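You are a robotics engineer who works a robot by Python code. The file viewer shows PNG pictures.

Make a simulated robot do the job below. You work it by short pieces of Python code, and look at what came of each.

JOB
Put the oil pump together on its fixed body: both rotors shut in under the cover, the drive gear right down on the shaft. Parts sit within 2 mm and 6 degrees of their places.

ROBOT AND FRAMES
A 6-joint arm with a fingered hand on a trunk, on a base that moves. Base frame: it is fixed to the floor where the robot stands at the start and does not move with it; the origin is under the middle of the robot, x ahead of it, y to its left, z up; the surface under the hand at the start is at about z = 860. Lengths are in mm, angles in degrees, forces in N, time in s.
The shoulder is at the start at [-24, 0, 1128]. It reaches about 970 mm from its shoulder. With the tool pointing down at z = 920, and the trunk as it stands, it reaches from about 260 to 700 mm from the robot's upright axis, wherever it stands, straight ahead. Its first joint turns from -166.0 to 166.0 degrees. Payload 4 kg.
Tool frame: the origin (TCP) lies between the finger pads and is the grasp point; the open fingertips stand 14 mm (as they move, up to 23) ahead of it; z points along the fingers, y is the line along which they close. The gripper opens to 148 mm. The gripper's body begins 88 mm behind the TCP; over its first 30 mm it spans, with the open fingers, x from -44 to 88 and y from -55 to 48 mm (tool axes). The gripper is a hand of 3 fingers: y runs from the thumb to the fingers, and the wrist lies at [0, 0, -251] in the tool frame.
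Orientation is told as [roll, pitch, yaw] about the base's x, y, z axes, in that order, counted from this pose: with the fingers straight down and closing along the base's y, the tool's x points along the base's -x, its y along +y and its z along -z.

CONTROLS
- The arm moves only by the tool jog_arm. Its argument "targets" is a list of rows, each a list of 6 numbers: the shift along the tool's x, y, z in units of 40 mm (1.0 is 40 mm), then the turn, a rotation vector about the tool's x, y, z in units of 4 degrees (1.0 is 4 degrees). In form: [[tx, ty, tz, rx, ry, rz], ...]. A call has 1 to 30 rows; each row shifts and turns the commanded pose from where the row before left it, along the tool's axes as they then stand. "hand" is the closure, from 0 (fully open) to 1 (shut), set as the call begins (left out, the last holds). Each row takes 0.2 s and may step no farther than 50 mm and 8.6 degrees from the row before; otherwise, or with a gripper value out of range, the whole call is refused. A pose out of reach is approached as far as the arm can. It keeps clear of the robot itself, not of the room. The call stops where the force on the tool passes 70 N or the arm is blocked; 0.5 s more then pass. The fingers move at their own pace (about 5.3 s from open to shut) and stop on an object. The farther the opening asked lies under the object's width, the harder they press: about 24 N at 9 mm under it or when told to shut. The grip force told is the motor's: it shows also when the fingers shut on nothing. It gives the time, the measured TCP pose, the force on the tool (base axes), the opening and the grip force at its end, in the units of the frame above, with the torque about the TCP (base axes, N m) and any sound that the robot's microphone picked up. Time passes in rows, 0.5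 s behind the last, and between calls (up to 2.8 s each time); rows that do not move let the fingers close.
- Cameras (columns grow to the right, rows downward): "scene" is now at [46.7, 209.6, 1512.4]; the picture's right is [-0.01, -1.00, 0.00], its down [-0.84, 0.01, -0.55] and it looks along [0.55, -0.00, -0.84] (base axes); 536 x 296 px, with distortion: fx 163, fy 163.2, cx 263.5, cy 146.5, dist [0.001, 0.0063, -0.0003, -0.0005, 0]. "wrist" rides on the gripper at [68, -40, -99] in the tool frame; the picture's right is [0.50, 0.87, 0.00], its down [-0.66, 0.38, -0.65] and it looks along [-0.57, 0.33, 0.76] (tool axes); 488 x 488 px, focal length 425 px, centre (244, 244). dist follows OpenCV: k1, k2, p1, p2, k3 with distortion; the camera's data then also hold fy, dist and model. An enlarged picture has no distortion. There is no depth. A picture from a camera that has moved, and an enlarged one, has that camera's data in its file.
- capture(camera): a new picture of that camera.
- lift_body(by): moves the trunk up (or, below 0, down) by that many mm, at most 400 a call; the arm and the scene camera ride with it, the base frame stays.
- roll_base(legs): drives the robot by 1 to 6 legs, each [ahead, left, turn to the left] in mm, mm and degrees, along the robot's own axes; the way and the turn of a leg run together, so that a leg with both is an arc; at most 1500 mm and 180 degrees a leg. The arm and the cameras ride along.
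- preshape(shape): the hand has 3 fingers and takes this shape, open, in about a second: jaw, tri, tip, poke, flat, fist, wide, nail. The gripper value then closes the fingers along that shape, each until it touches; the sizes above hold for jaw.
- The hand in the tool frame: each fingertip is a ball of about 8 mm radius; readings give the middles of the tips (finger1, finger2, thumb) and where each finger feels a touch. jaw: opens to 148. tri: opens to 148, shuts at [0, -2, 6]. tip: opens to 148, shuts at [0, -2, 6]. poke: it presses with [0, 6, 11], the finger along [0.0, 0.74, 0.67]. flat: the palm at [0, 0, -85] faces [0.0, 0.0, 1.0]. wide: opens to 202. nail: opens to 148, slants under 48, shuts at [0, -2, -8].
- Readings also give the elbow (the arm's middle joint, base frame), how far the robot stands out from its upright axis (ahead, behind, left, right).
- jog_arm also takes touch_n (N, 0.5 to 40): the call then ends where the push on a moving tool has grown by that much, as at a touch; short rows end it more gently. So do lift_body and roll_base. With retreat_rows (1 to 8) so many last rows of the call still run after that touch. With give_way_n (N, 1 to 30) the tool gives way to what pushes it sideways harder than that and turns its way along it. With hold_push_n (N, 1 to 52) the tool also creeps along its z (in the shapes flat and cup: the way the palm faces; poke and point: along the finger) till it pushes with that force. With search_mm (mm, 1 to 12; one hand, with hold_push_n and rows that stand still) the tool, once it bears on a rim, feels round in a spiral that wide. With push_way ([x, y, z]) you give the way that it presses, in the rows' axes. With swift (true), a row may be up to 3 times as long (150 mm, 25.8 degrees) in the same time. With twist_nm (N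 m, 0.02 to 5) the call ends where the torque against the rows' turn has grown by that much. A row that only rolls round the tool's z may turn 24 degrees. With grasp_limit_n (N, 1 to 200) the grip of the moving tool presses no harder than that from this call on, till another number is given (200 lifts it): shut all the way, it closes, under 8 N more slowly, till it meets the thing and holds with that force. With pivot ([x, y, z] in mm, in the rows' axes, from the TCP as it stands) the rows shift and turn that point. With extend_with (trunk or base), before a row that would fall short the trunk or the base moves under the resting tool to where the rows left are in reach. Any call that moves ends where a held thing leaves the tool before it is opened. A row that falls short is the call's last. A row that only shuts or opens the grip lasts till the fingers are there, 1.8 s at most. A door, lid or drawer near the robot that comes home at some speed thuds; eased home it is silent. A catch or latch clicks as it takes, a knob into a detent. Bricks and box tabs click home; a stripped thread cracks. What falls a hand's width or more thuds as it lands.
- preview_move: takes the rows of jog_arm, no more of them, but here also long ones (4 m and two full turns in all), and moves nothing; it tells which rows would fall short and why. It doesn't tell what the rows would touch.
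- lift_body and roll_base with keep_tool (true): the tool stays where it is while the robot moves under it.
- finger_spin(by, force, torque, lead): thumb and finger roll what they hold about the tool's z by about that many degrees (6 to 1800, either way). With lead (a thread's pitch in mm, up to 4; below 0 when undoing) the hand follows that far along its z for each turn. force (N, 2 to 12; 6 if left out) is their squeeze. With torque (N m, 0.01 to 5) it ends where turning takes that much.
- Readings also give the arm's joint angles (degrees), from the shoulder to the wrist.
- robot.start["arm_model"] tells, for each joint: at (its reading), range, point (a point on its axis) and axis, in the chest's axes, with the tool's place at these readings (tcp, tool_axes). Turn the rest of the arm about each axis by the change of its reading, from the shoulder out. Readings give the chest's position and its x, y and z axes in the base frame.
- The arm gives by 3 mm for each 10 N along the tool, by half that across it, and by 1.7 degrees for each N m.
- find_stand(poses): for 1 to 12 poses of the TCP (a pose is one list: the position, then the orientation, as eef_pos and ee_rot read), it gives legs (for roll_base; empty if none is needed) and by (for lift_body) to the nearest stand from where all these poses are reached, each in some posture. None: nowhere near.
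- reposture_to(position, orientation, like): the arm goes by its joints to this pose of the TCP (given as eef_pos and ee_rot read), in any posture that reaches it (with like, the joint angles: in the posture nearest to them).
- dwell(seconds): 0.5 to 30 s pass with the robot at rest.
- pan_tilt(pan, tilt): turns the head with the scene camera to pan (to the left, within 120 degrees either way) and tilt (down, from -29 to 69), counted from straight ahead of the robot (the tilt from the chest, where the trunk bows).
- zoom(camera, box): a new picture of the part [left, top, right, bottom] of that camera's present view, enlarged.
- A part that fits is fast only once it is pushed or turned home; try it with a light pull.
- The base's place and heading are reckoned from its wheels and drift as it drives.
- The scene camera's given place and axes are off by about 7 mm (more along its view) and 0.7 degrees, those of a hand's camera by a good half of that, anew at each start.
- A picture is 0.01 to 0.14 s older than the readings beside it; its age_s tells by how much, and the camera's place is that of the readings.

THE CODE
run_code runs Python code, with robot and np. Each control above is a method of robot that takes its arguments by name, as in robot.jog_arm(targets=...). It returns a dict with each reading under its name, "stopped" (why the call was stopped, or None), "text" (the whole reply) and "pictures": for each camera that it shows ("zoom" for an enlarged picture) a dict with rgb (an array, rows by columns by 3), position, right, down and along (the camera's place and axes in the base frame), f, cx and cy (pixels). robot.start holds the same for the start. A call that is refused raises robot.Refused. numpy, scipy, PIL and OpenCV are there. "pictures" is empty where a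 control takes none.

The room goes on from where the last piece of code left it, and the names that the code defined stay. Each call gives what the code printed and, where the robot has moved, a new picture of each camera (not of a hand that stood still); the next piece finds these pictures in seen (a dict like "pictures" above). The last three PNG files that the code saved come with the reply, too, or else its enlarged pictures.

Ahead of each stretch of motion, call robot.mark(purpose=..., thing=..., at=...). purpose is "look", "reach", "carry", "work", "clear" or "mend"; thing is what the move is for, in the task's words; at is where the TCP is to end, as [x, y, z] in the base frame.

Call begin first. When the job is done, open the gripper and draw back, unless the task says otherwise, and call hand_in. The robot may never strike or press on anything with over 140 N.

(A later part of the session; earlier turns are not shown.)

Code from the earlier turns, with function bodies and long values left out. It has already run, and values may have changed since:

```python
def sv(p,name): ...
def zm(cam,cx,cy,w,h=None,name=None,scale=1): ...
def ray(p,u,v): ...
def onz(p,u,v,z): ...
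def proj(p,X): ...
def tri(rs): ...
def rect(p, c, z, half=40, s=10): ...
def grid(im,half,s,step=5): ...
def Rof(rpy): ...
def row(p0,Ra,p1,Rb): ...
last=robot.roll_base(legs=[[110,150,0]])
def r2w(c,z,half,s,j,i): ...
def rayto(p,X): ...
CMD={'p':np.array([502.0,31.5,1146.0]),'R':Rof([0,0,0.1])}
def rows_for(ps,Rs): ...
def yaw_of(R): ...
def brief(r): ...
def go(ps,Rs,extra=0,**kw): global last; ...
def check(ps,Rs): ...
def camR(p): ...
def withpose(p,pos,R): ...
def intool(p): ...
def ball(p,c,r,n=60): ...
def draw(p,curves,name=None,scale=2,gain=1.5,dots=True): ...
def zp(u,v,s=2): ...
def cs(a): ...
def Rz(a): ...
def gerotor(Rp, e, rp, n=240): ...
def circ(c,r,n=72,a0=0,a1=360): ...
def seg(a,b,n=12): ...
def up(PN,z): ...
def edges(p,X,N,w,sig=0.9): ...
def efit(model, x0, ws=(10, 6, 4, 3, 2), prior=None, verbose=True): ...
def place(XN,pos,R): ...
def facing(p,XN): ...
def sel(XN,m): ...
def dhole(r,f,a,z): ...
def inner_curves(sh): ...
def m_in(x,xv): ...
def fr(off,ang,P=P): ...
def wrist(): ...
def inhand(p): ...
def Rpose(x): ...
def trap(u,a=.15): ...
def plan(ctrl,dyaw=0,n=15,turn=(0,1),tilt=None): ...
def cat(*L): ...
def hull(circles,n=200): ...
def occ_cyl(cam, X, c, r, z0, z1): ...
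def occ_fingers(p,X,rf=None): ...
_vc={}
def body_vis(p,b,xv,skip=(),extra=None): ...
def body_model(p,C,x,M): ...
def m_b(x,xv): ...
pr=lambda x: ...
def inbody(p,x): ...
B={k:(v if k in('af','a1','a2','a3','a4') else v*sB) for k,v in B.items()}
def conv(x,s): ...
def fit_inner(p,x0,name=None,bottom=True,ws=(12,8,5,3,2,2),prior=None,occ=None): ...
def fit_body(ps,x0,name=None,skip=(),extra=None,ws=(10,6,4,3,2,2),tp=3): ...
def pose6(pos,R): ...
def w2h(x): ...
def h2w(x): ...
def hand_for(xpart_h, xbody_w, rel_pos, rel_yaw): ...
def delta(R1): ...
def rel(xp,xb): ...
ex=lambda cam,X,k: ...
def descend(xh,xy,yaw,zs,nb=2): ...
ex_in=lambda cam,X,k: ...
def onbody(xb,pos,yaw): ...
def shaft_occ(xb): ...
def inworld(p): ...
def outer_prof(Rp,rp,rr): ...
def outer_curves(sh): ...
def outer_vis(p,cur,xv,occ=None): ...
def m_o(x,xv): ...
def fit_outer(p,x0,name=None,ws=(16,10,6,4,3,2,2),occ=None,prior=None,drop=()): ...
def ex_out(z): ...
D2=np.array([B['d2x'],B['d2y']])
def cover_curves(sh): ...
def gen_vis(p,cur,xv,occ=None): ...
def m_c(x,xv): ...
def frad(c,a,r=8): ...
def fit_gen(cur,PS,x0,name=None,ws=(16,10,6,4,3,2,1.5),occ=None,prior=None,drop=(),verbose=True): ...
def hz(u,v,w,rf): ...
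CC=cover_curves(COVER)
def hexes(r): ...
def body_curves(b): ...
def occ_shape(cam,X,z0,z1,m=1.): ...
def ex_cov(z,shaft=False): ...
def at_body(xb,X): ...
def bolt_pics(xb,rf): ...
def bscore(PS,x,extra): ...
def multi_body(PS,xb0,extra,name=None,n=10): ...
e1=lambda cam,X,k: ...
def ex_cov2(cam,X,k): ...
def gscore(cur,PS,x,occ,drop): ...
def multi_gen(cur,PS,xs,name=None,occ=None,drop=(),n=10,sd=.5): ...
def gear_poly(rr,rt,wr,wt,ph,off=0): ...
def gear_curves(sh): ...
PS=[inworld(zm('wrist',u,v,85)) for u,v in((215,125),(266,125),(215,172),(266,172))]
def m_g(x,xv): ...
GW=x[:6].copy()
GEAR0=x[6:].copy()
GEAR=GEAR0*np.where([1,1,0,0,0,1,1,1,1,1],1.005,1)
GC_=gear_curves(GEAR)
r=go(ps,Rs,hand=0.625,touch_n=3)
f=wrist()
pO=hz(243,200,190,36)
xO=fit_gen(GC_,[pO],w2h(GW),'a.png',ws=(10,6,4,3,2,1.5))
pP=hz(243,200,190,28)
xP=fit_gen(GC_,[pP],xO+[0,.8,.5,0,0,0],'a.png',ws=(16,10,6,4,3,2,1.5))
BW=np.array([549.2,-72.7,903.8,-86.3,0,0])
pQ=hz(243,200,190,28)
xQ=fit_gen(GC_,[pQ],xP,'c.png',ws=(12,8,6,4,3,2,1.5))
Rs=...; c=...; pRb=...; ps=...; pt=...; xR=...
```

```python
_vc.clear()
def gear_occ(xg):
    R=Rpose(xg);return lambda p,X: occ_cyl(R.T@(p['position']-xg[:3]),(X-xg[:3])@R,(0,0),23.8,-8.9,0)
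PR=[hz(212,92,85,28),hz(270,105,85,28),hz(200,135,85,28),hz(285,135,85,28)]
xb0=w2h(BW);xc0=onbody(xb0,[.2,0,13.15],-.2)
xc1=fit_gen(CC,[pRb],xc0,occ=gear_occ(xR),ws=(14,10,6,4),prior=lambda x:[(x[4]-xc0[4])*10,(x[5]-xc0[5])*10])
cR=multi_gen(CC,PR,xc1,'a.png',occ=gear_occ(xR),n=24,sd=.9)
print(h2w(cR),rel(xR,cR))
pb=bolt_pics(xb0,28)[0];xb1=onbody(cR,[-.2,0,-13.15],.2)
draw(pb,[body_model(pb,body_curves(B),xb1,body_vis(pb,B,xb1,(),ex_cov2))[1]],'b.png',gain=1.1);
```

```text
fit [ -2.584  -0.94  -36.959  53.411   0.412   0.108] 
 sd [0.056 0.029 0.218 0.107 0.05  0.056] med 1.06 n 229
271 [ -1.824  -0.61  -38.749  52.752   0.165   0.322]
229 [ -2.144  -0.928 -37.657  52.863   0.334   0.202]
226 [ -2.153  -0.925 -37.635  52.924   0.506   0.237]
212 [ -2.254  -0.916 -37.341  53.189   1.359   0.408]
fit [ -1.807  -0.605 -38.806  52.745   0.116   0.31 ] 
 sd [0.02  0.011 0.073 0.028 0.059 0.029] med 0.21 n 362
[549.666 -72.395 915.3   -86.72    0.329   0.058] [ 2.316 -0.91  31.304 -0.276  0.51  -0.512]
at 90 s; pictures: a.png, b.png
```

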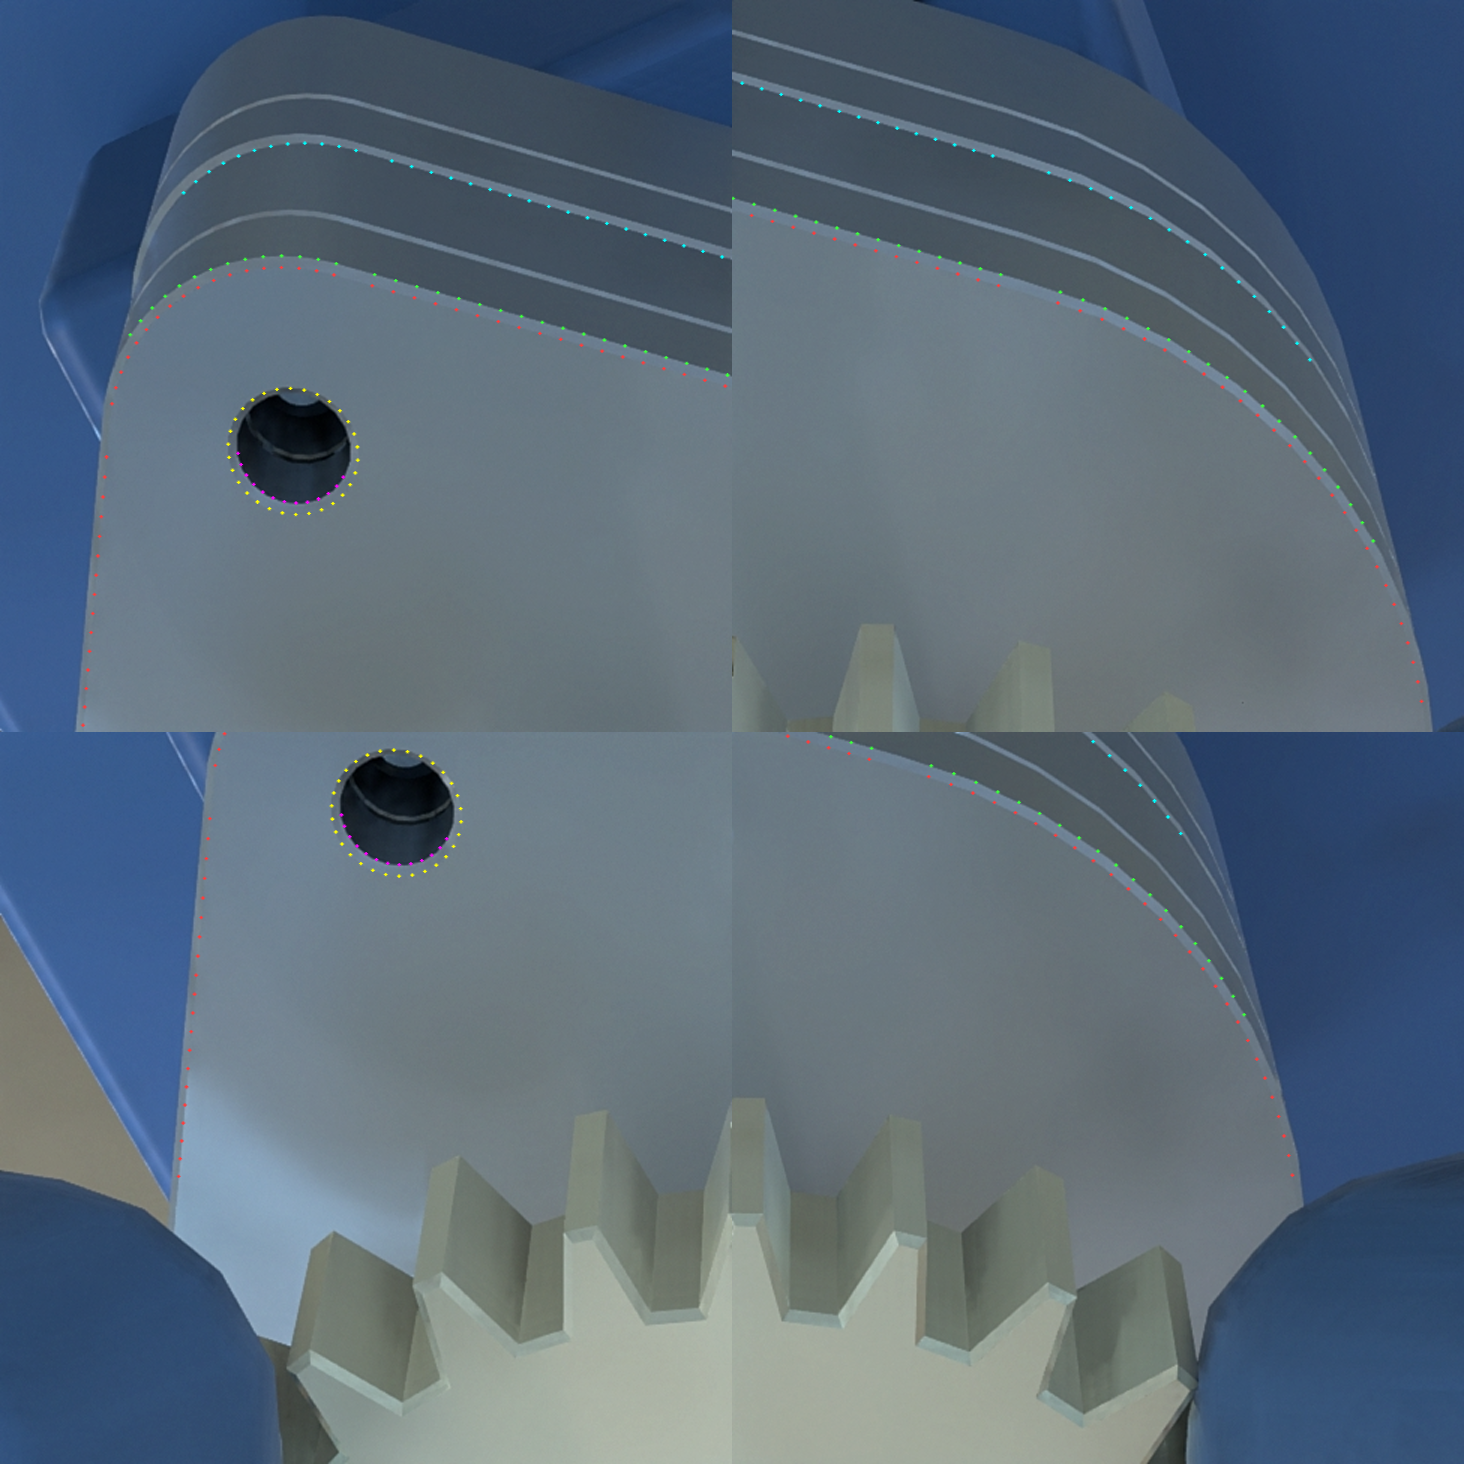

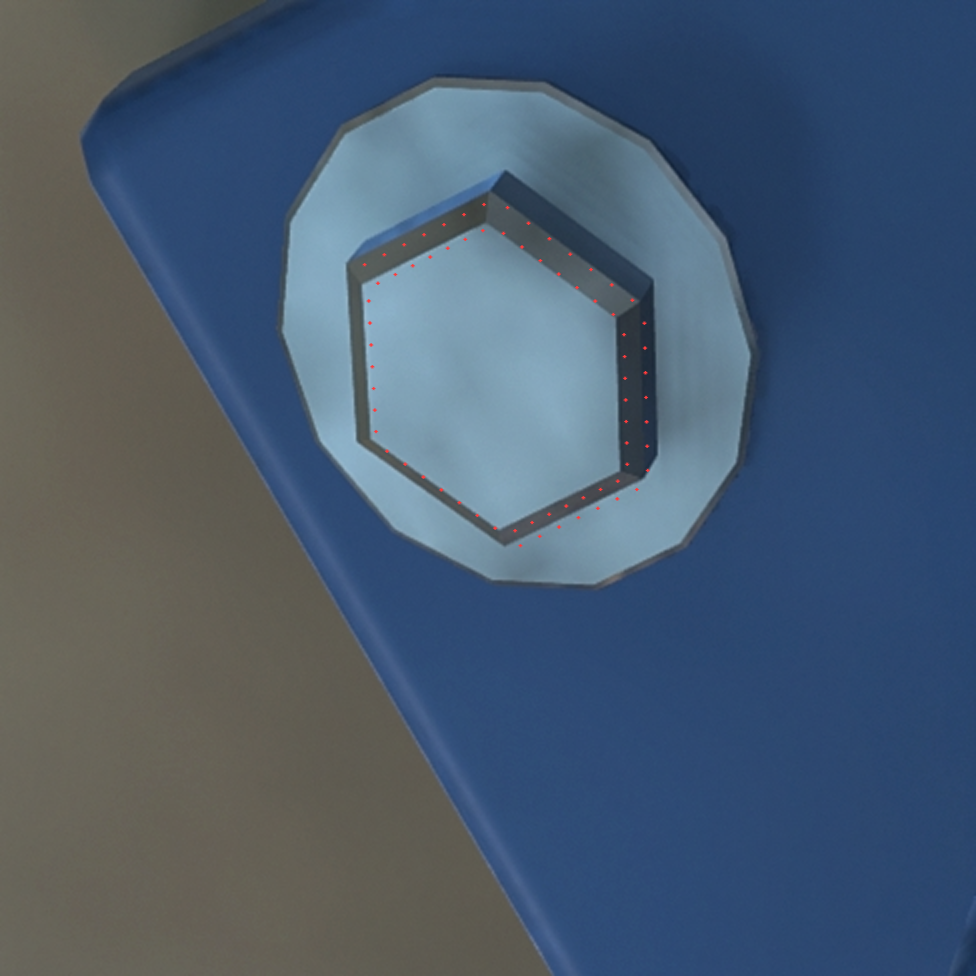

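```python
BW=h2w(onbody(cR,[-.12,0,-13.15],.2));BW[4:]*=.5
xh=xR.copy();xh[4:]=(xR[4:]*2+xQ[4:])/3
ps,Rs=descend(xh,(B['e'],0),-.1,np.array([33.5,30.5,28.3,27.3,27])+8.86,nb=3)
go(ps,Rs,touch_n=3)
_vc.clear()
PSg=[hz(u,v,95,28) for u,v in((212,175),(275,175),(212,228),(275,228))]
xS=fit_gen(GC_,PSg,xR,'b.png',ws=(12,8,6,4,3,2,1.5))
PSc=[hz(212,98,85,28),hz(272,112,85,28),hz(198,135,85,28),hz(287,135,85,28)]
cS=multi_gen(CC,PSc,onbody(w2h(BW),[.12,0,13.15],-.2),'a.png',occ=gear_occ(xS),n=30,sd=.7)
print(h2w(cS),rel(xS,cS))
```

```text
time: 91.4
eef_pos: [549.8, -74.0, 947.0]
ee_rot: [-0.7, -0.2, -139.2]
contact_force: [0.2, 0.0, 0.4]
torque: [0.01, -0.02, -0.02]
grip_width: 40.5
finger_force: 13.0
shape: jaw
fingertips: [[23.6, 14.1, 6.1], [-24.0, 13.9, 6.4], [0.1, -27.2, 4.8]]
touch: [[19.7, 10.9, 6.3], [-19.3, 12.0, 6.6], [-1.5, -22.2, 5.7]]
joint angles: [26.4, 28.5, 0.0, 99.1, 4.6, 46.5, 19.7]
elbow: [314.0, 54.4, 1407.8]
joints allow a turn about the tool's z of: [150.0, -190.0]
trunk travel left (down, up): [-277.0, 40.0]
robot x, y, heading: [110.0, 152.1, 0.1]
stands out: [511.0, 276.0, 335.0, 292.0]
chest position: [54.7, 151.1, 1130.7]
chest axes: [[0.9915, 0.0001, -0.1302], [-0.0001, 1.0, 0.0], [0.1302, 0.0, 0.9915]]
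head pan, tilt: [-0.3, 56.9]
CMD [549.852 -73.763 945.521] -139.08522062895403
fit [ 0.477  0.787 -7.826 52.914  0.803 -0.06 ] 
 sd [0.021 0.013 0.035 0.021 0.037 0.039] med 0.24 n 601
106 [ -1.204  -1.05  -27.967  52.786   1.824   0.016]
105 [ -1.502  -1.179 -27.108  52.544   1.227  -0.306]
98 [ -0.96   -0.802 -28.745  52.757   1.785   0.123]
82 [ -1.619  -1.177 -27.175  52.735   1.465   0.598]
fit [ -1.22   -1.074 -27.91   52.814   1.901   0.022] 
 sd [0.043 0.027 0.142 0.065 0.124 0.055] med 0.37 n 216
[549.72  -71.919 917.625 -86.269  -0.944  -0.542] [ 3.033  0.181 20.012  0.101 -0.729  0.825]
at 91 s; pictures: scene, wrist, b.png, a.png
```

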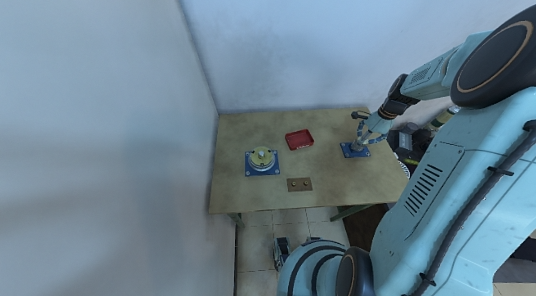

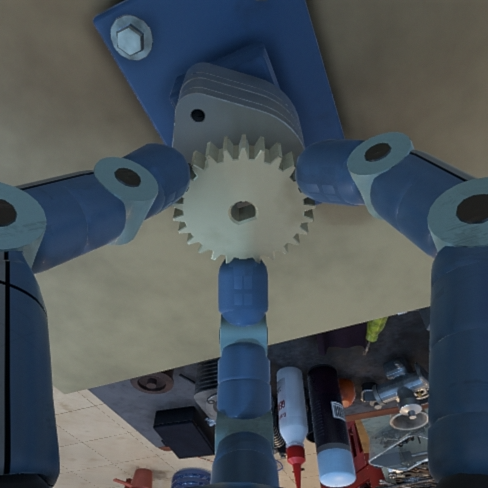

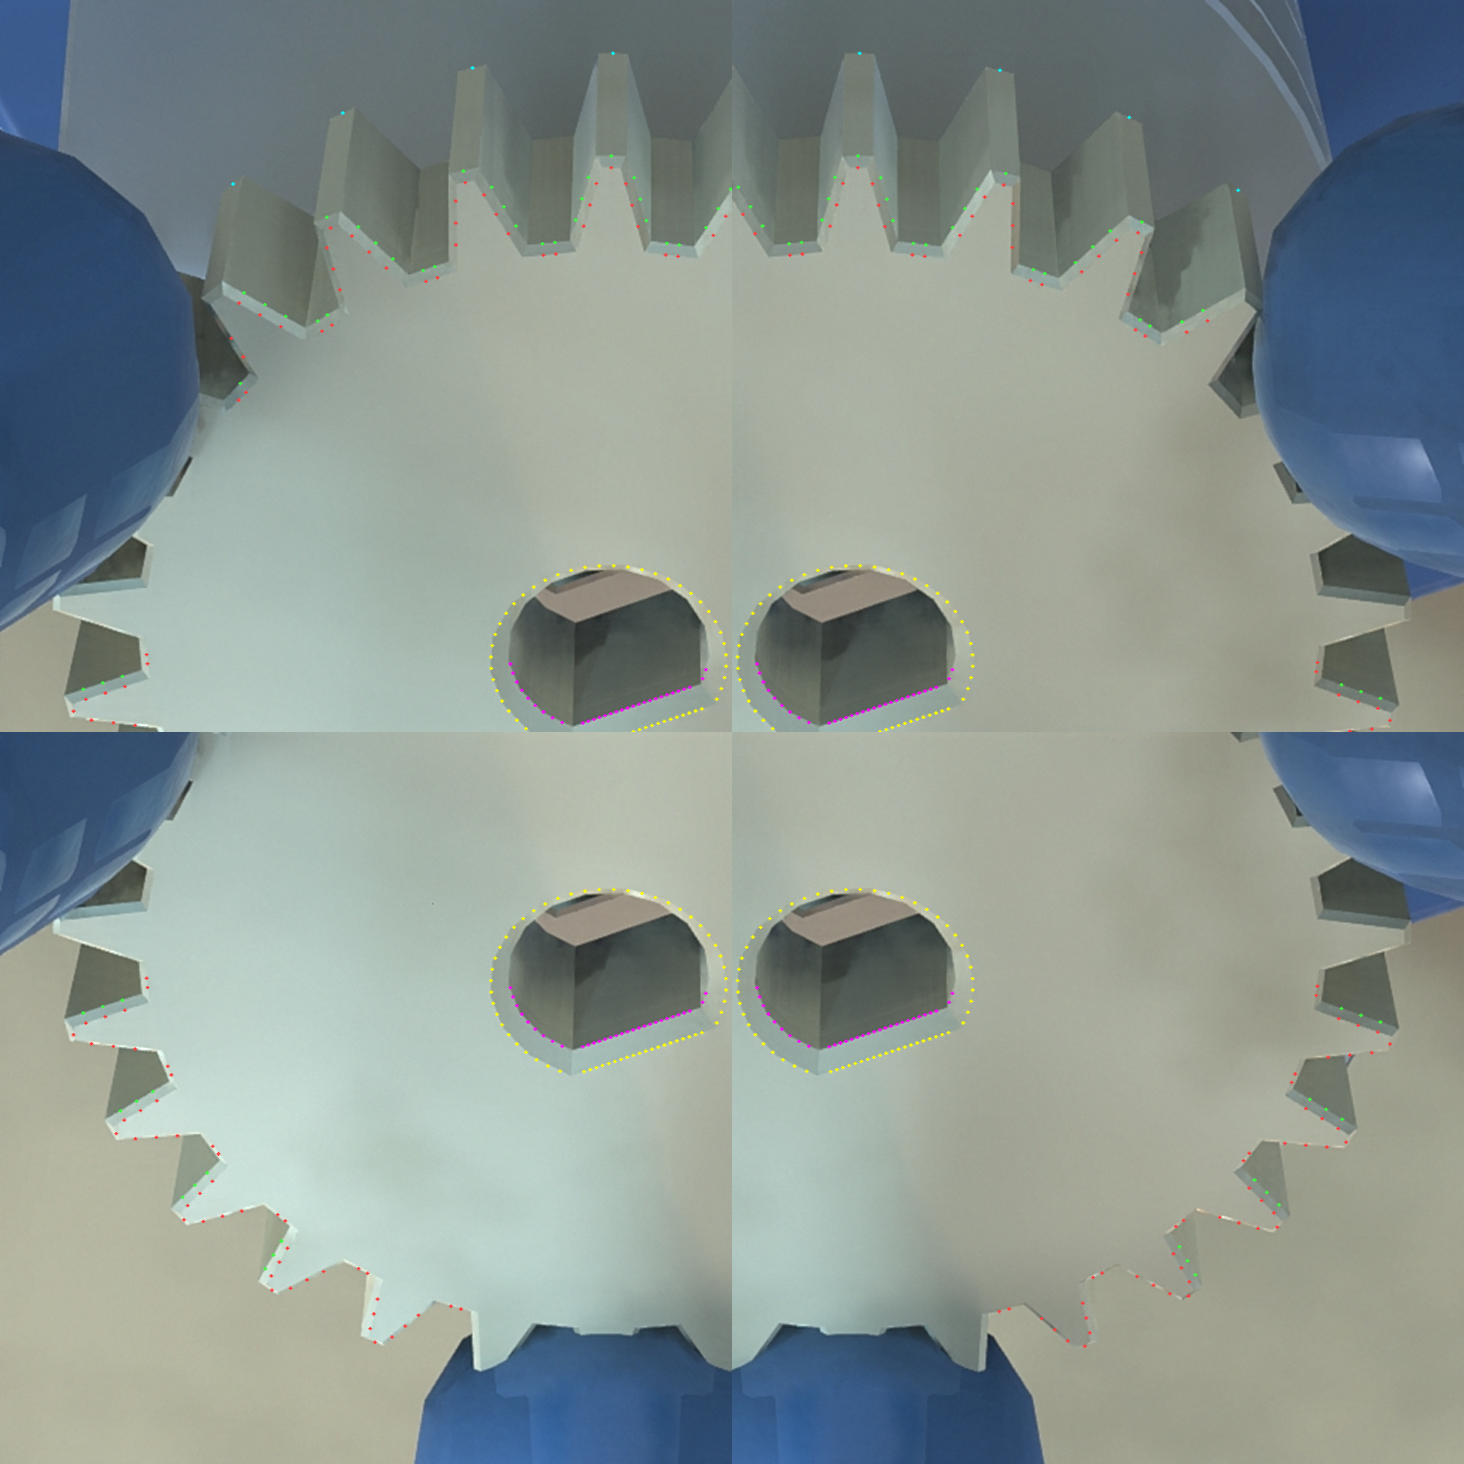

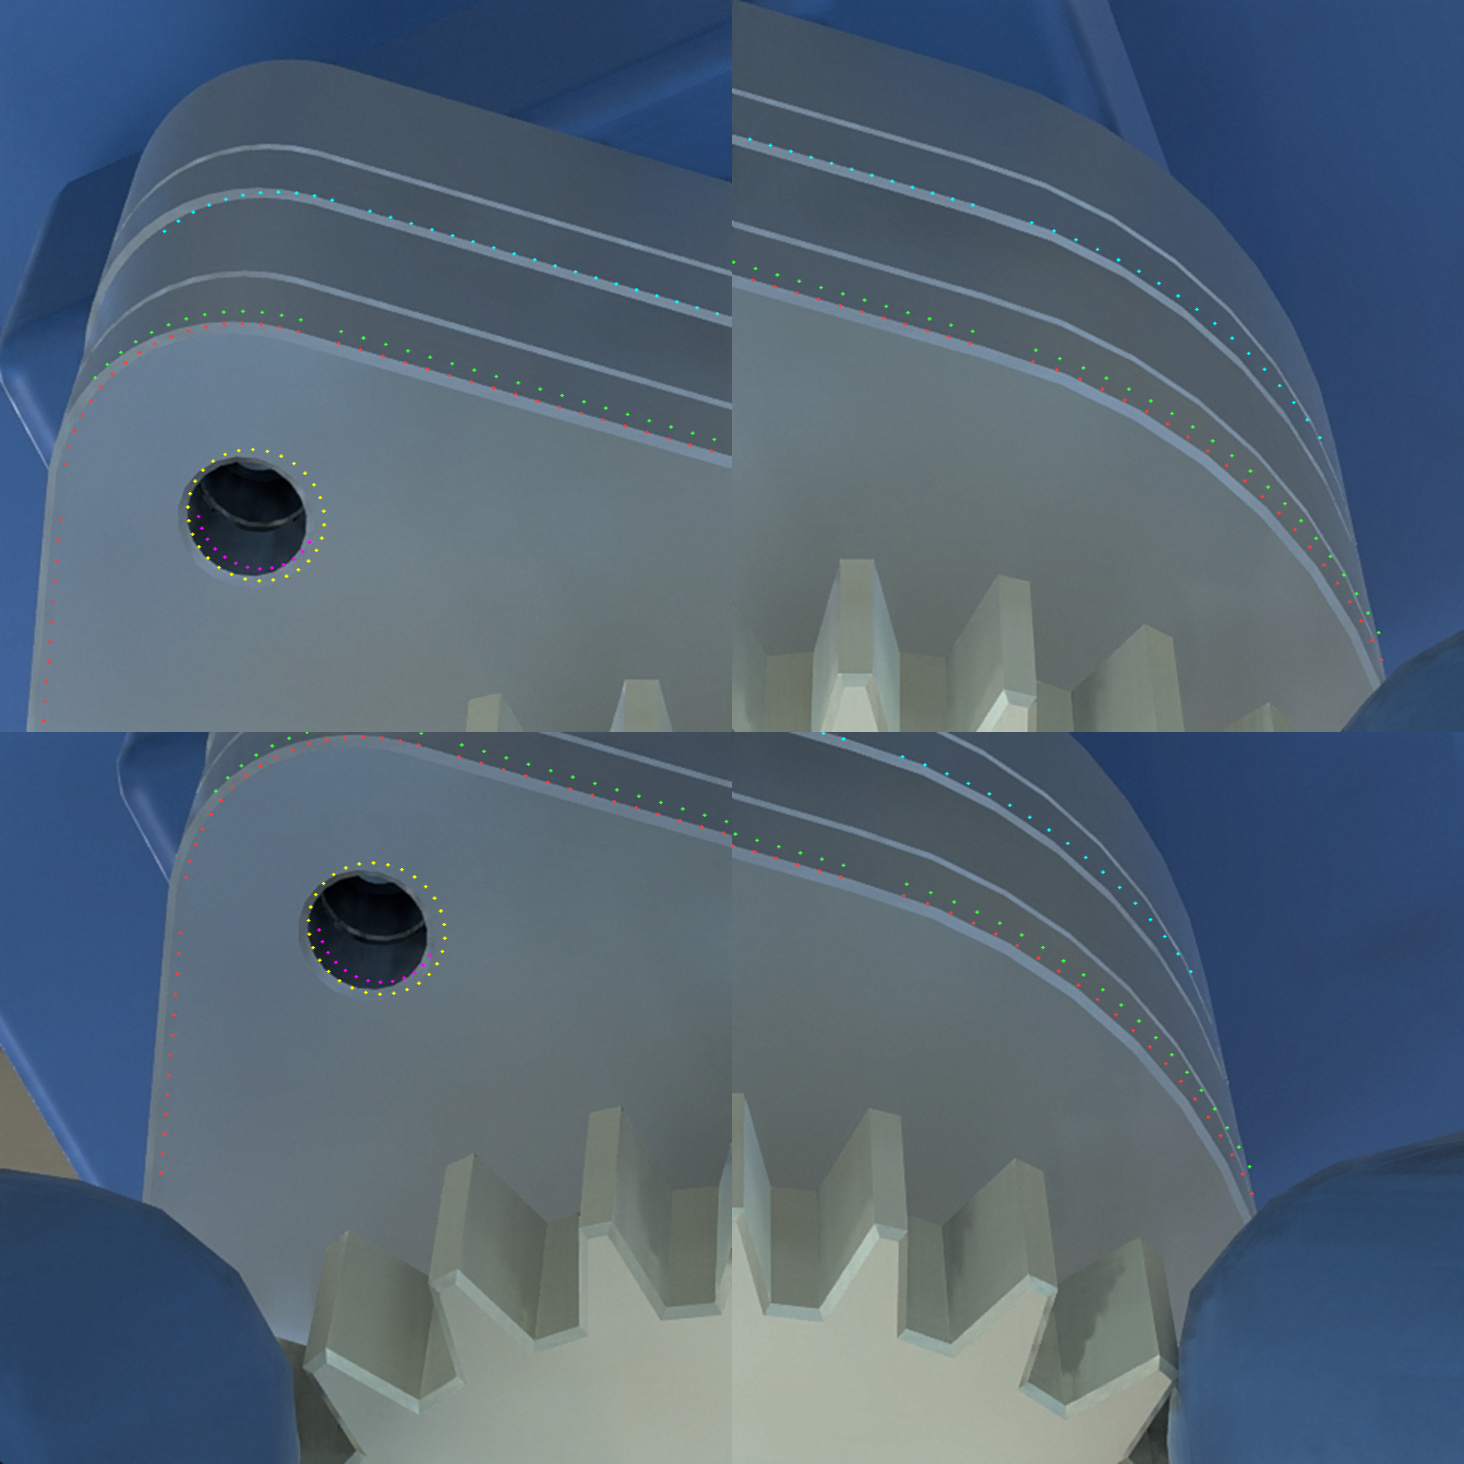

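```python
xc0=onbody(w2h(BW),[.12,0,13.15],-.2)
h0=xc0[:3]+Rpose(xc0)@[*D2,0];xc0[:3]+=onz(PSc[0],*zp(247,521,1.5),h0[2])-h0
cS=multi_gen(CC,PSc,xc0,'a.png',occ=gear_occ(xS),n=20,sd=.6)
print(h2w(cS),rel(xS,cS))
xb1=onbody(cS,[-.12,0,-13.15],.2);ph=hz(243,210,60,28)
C=body_curves(B)
draw(ph,[place(C['st'][0],xb1[:3],Rpose(xb1))[0],place(C['st2'][0],xb1[:3],Rpose(xb1))[0],place(dhole(GEAR[6],GEAR[7],0,-GEAR[9]),xS[:3],Rpose(xS))[0]],'b.png',gain=1.2);
```

```text
344 [ -0.239  -1.227 -29.308  52.415   0.653   0.222]
343 [ -0.236  -1.225 -29.315  52.421   0.663   0.22 ]
343 [ -0.231  -1.223 -29.325  52.424   0.669   0.217]
343 [ -0.239  -1.226 -29.302  52.418   0.664   0.211]
fit [ -0.232  -1.224 -29.326  52.422   0.662   0.221] 
 sd [0.019 0.01  0.062 0.029 0.055 0.027] med 0.23 n 422
[548.857 -72.442 916.215 -86.665   0.123   0.119] [ 2.172  0.882 21.478  0.494 -0.137 -0.283]
at 91 s; pictures: a.png, b.png
```

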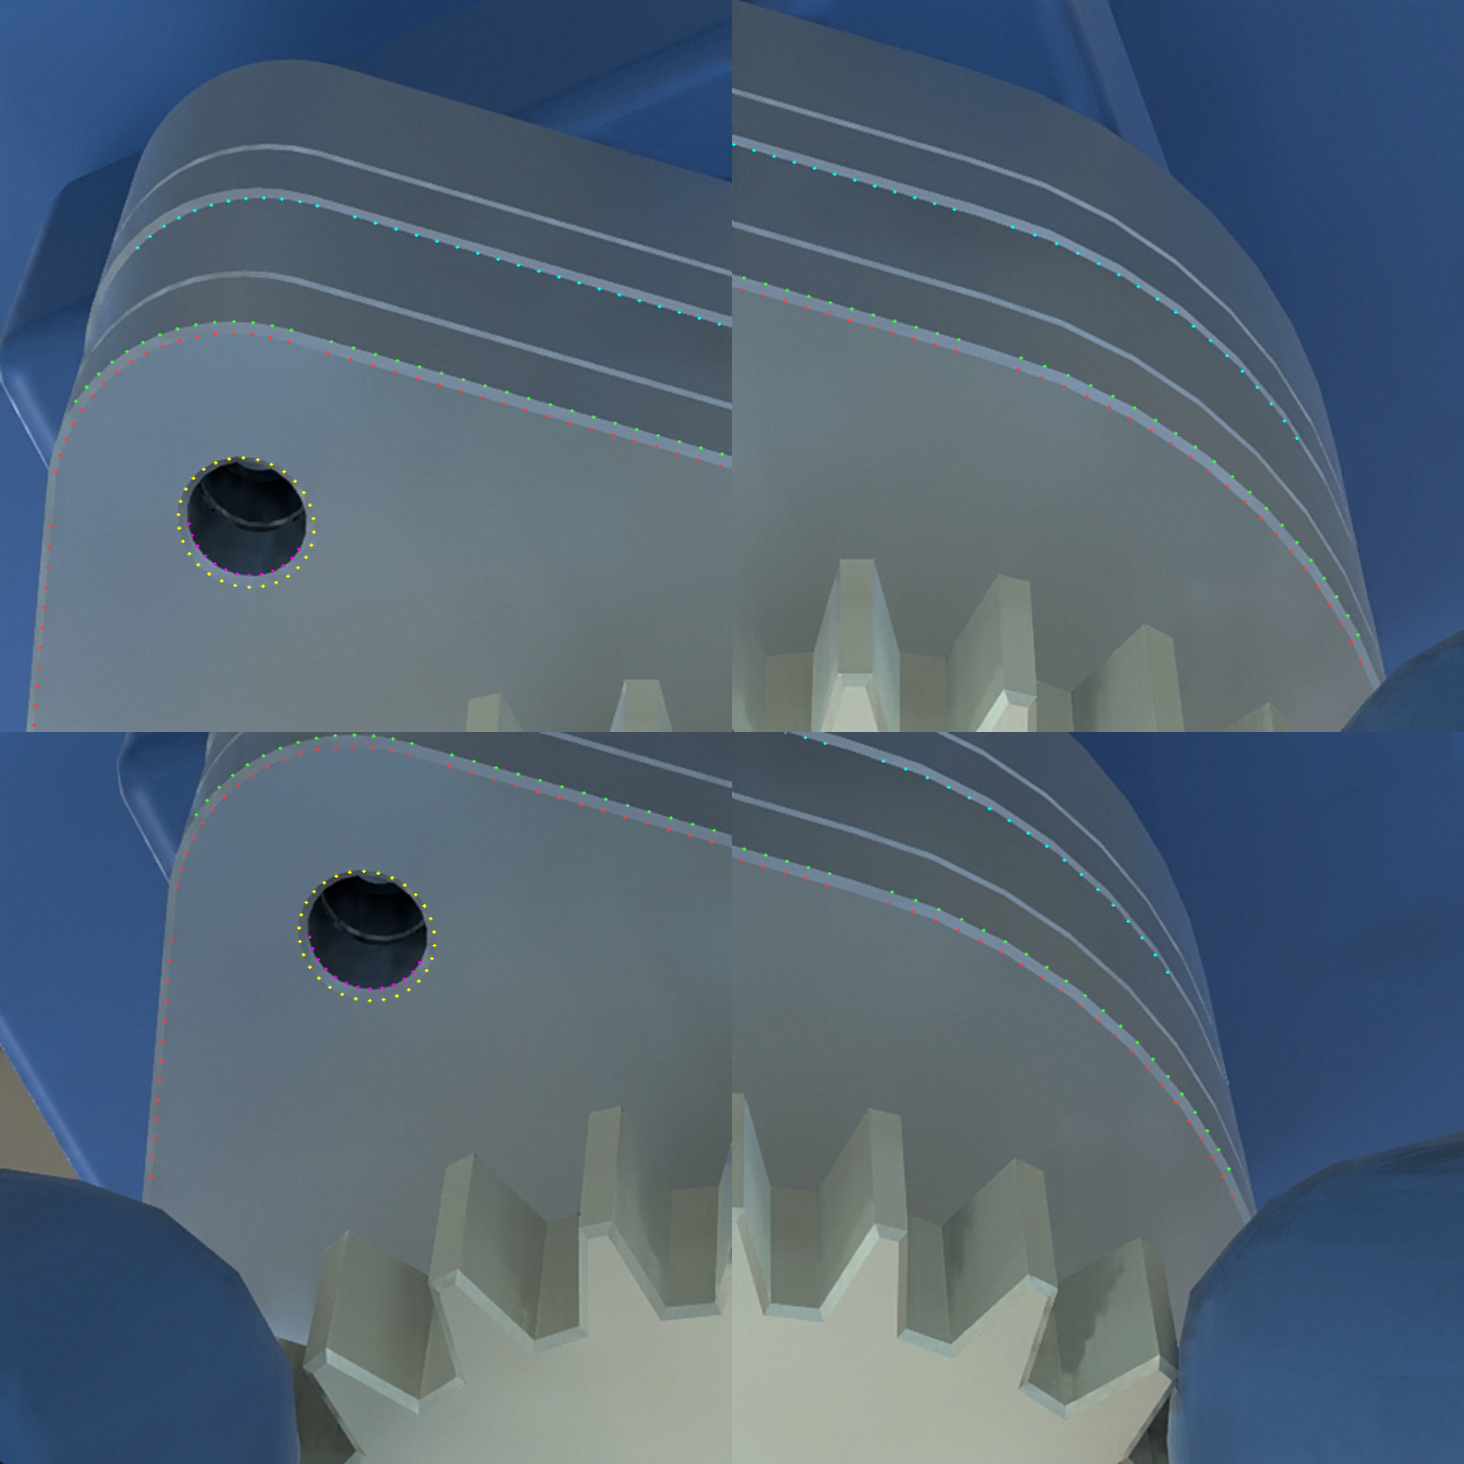

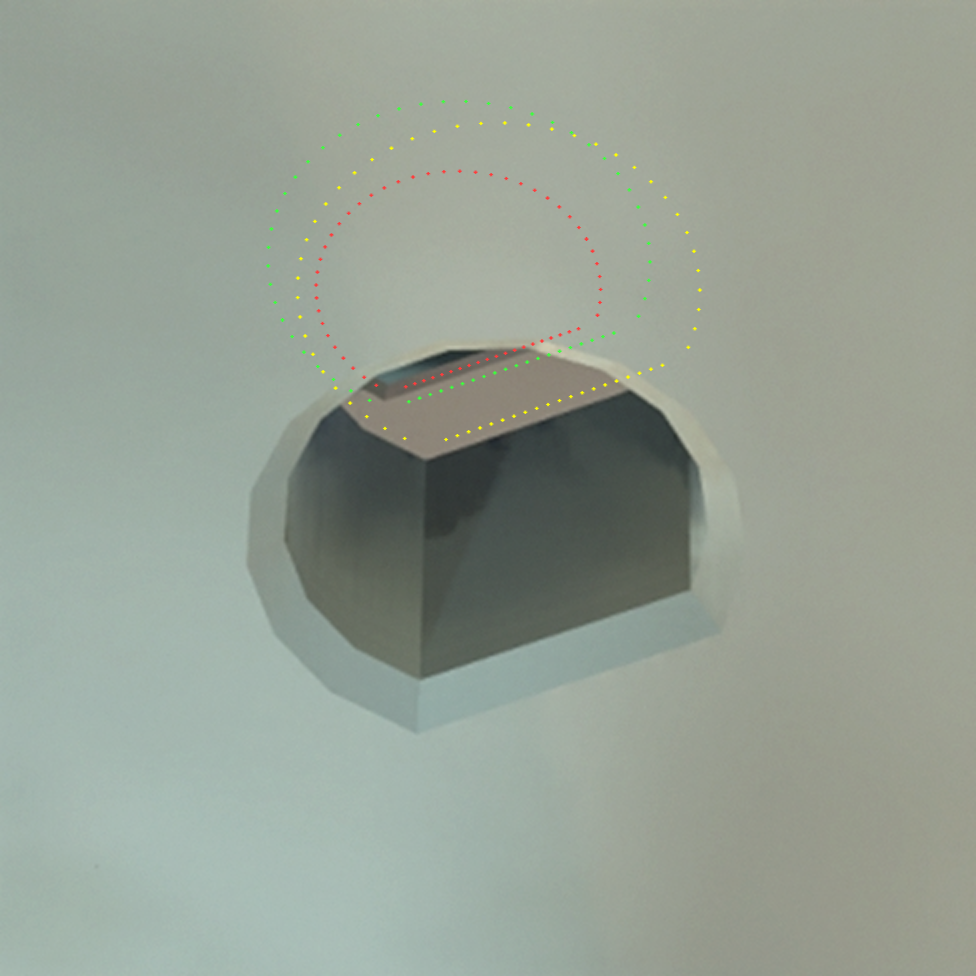

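```python
BW=h2w(xb1);BW[4:]*=.5
zb=[25.5,24.9,24.2,23.5,22.6,21.3,19.6,17.8,16.2,14.9,13.9,13.2,12.6,12,11.4,10.8,10.2,9.6,9.0]
ps,Rs=descend(xS,(B['e'],.15),0,np.array(zb)+8.86,nb=1);print(CMD['p'],ps[0],ps[-1])
r=go(ps,Rs,touch_n=7)
f=wrist()
if r['stopped']: CMD['p'][2]=(r['eef_pos'][2]+f['position'][2]-99.3)/2
pT=hz(243,185,230,28);draw(pT,[],'a.png',gain=1.2);
zm('scene',357,146,30,18,name='b.png',scale=2);
```

```text
[549.852 -73.763 945.521] [549.067 -73.701 945.26 ] [549.05  -73.683 928.76 ]
time: 95.8
eef_pos: [549.4, -74.9, 934.5]
ee_rot: [-0.6, -0.1, -139.1]
contact_force: [0.8, -0.1, 1.7]
torque: [0.01, 0.0, -0.03]
grip_width: 40.9
finger_force: 13.1
shape: jaw
fingertips: [[23.7, 14.1, 5.2], [-24.0, 13.9, 6.4], [0.1, -27.2, 4.8]]
touch: [[19.8, 10.6, 5.0], [-20.2, 12.1, 5.7], [-1.1, -21.9, 5.8]]
joint angles: [26.4, 29.6, 0.0, 99.7, 4.7, 44.7, 19.5]
elbow: [316.6, 53.8, 1406.3]
joints allow a turn about the tool's z of: [150.0, -190.0]
trunk travel left (down, up): [-277.0, 40.0]
robot x, y, heading: [110.0, 152.1, 0.1]
stands out: [510.0, 276.0, 335.0, 292.0]
chest position: [54.7, 151.2, 1130.7]
chest axes: [[0.9915, 0.0, -0.1302], [-0.0001, 1.0, 0.0], [0.1302, 0.0001, 0.9915]]
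head pan, tilt: [-0.3, 56.9]
stopped in row 19: the force on the tool changed by as much as was asked; the commanded pose now lies on the row's line, as far along as the tool got
CMD [549.05  -73.683 928.76 ] -139.3796294166754
at 96 s; pictures: scene, wrist, a.png, b.png
```

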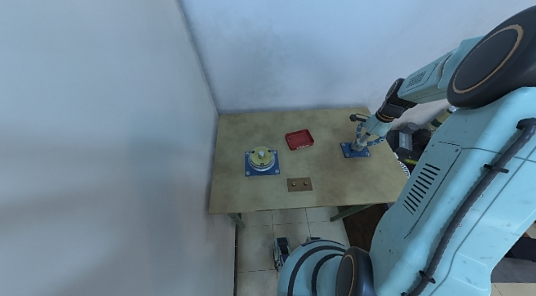

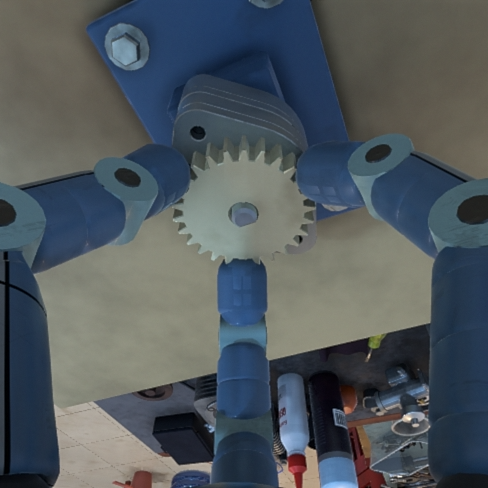

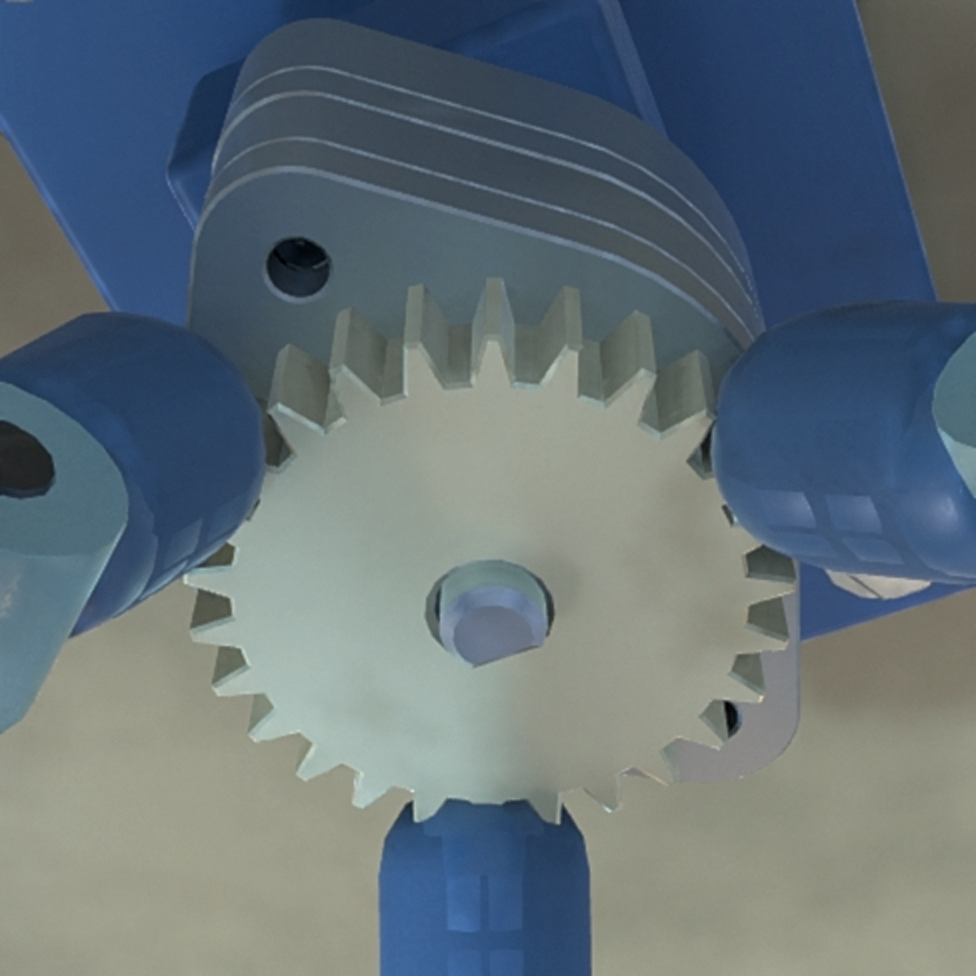

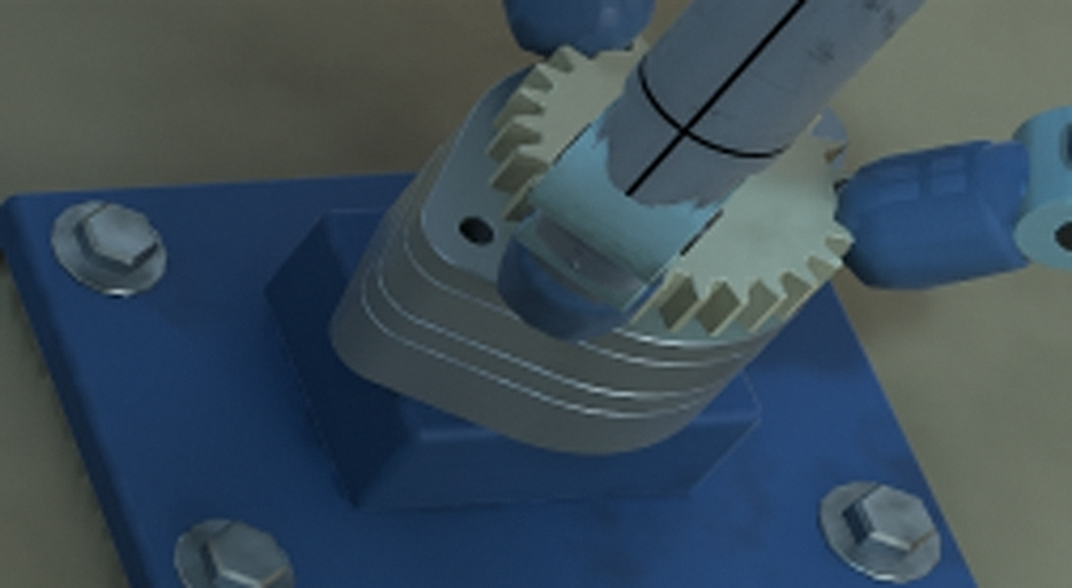

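```python
_vc.clear()
PTg=[hz(u,v,95,28) for u,v in((212,175),(275,175),(212,228),(275,228))]
xc0=onbody(xS,[-2.1,0,-8.86],-.3);xc0[2]+=.4
xT=fit_gen(GC_,PTg,xS,'b.png',ws=(12,8,6,4,3,2,1.5),drop=(2,3))
PTc=[hz(212,115,85,28),hz(272,125,85,28),hz(198,135,85,28),hz(295,228,85,28)]
xc0=onbody(xT,[-2.1,0,-8.86],0);xc0[3:]=w2h(h2w(cS))[3:]+[.3,0,0]
h0=xc0[:3]+Rpose(xc0)@[*D2,0];xc0[:3]+=onz(pT,*zp(299,270),h0[2])-h0
cT=multi_gen(CC,PTc,xc0,'a.png',occ=gear_occ(xT),n=16,sd=.6)
print(h2w(cT),rel(xT,cT),GEAR[-1])
```

```text
fit [ 0.541  0.786 -7.357 52.558  0.625  0.219] 
 sd [0.026 0.015 0.044 0.019 0.04  0.035] med 0.25 n 273
325 [ -0.919  -0.474 -16.317  52.273   0.619   0.214]
324 [ -0.917  -0.474 -16.322  52.275   0.617   0.212]
323 [ -0.915  -0.472 -16.331  52.28    0.619   0.218]
319 [ -0.938  -0.481 -16.262  52.263   0.635   0.206]
fit [ -0.916  -0.473 -16.327  52.277   0.619   0.217] 
 sd [0.012 0.008 0.033 0.021 0.033 0.025] med 0.03 n 371
[549.284 -72.525 917.834 -87.105   0.382  -0.03 ] [ 1.944 -0.295  8.961  0.281  0.005 -0.004] 8.854669358319994
at 96 s; pictures: b.png, a.png
```

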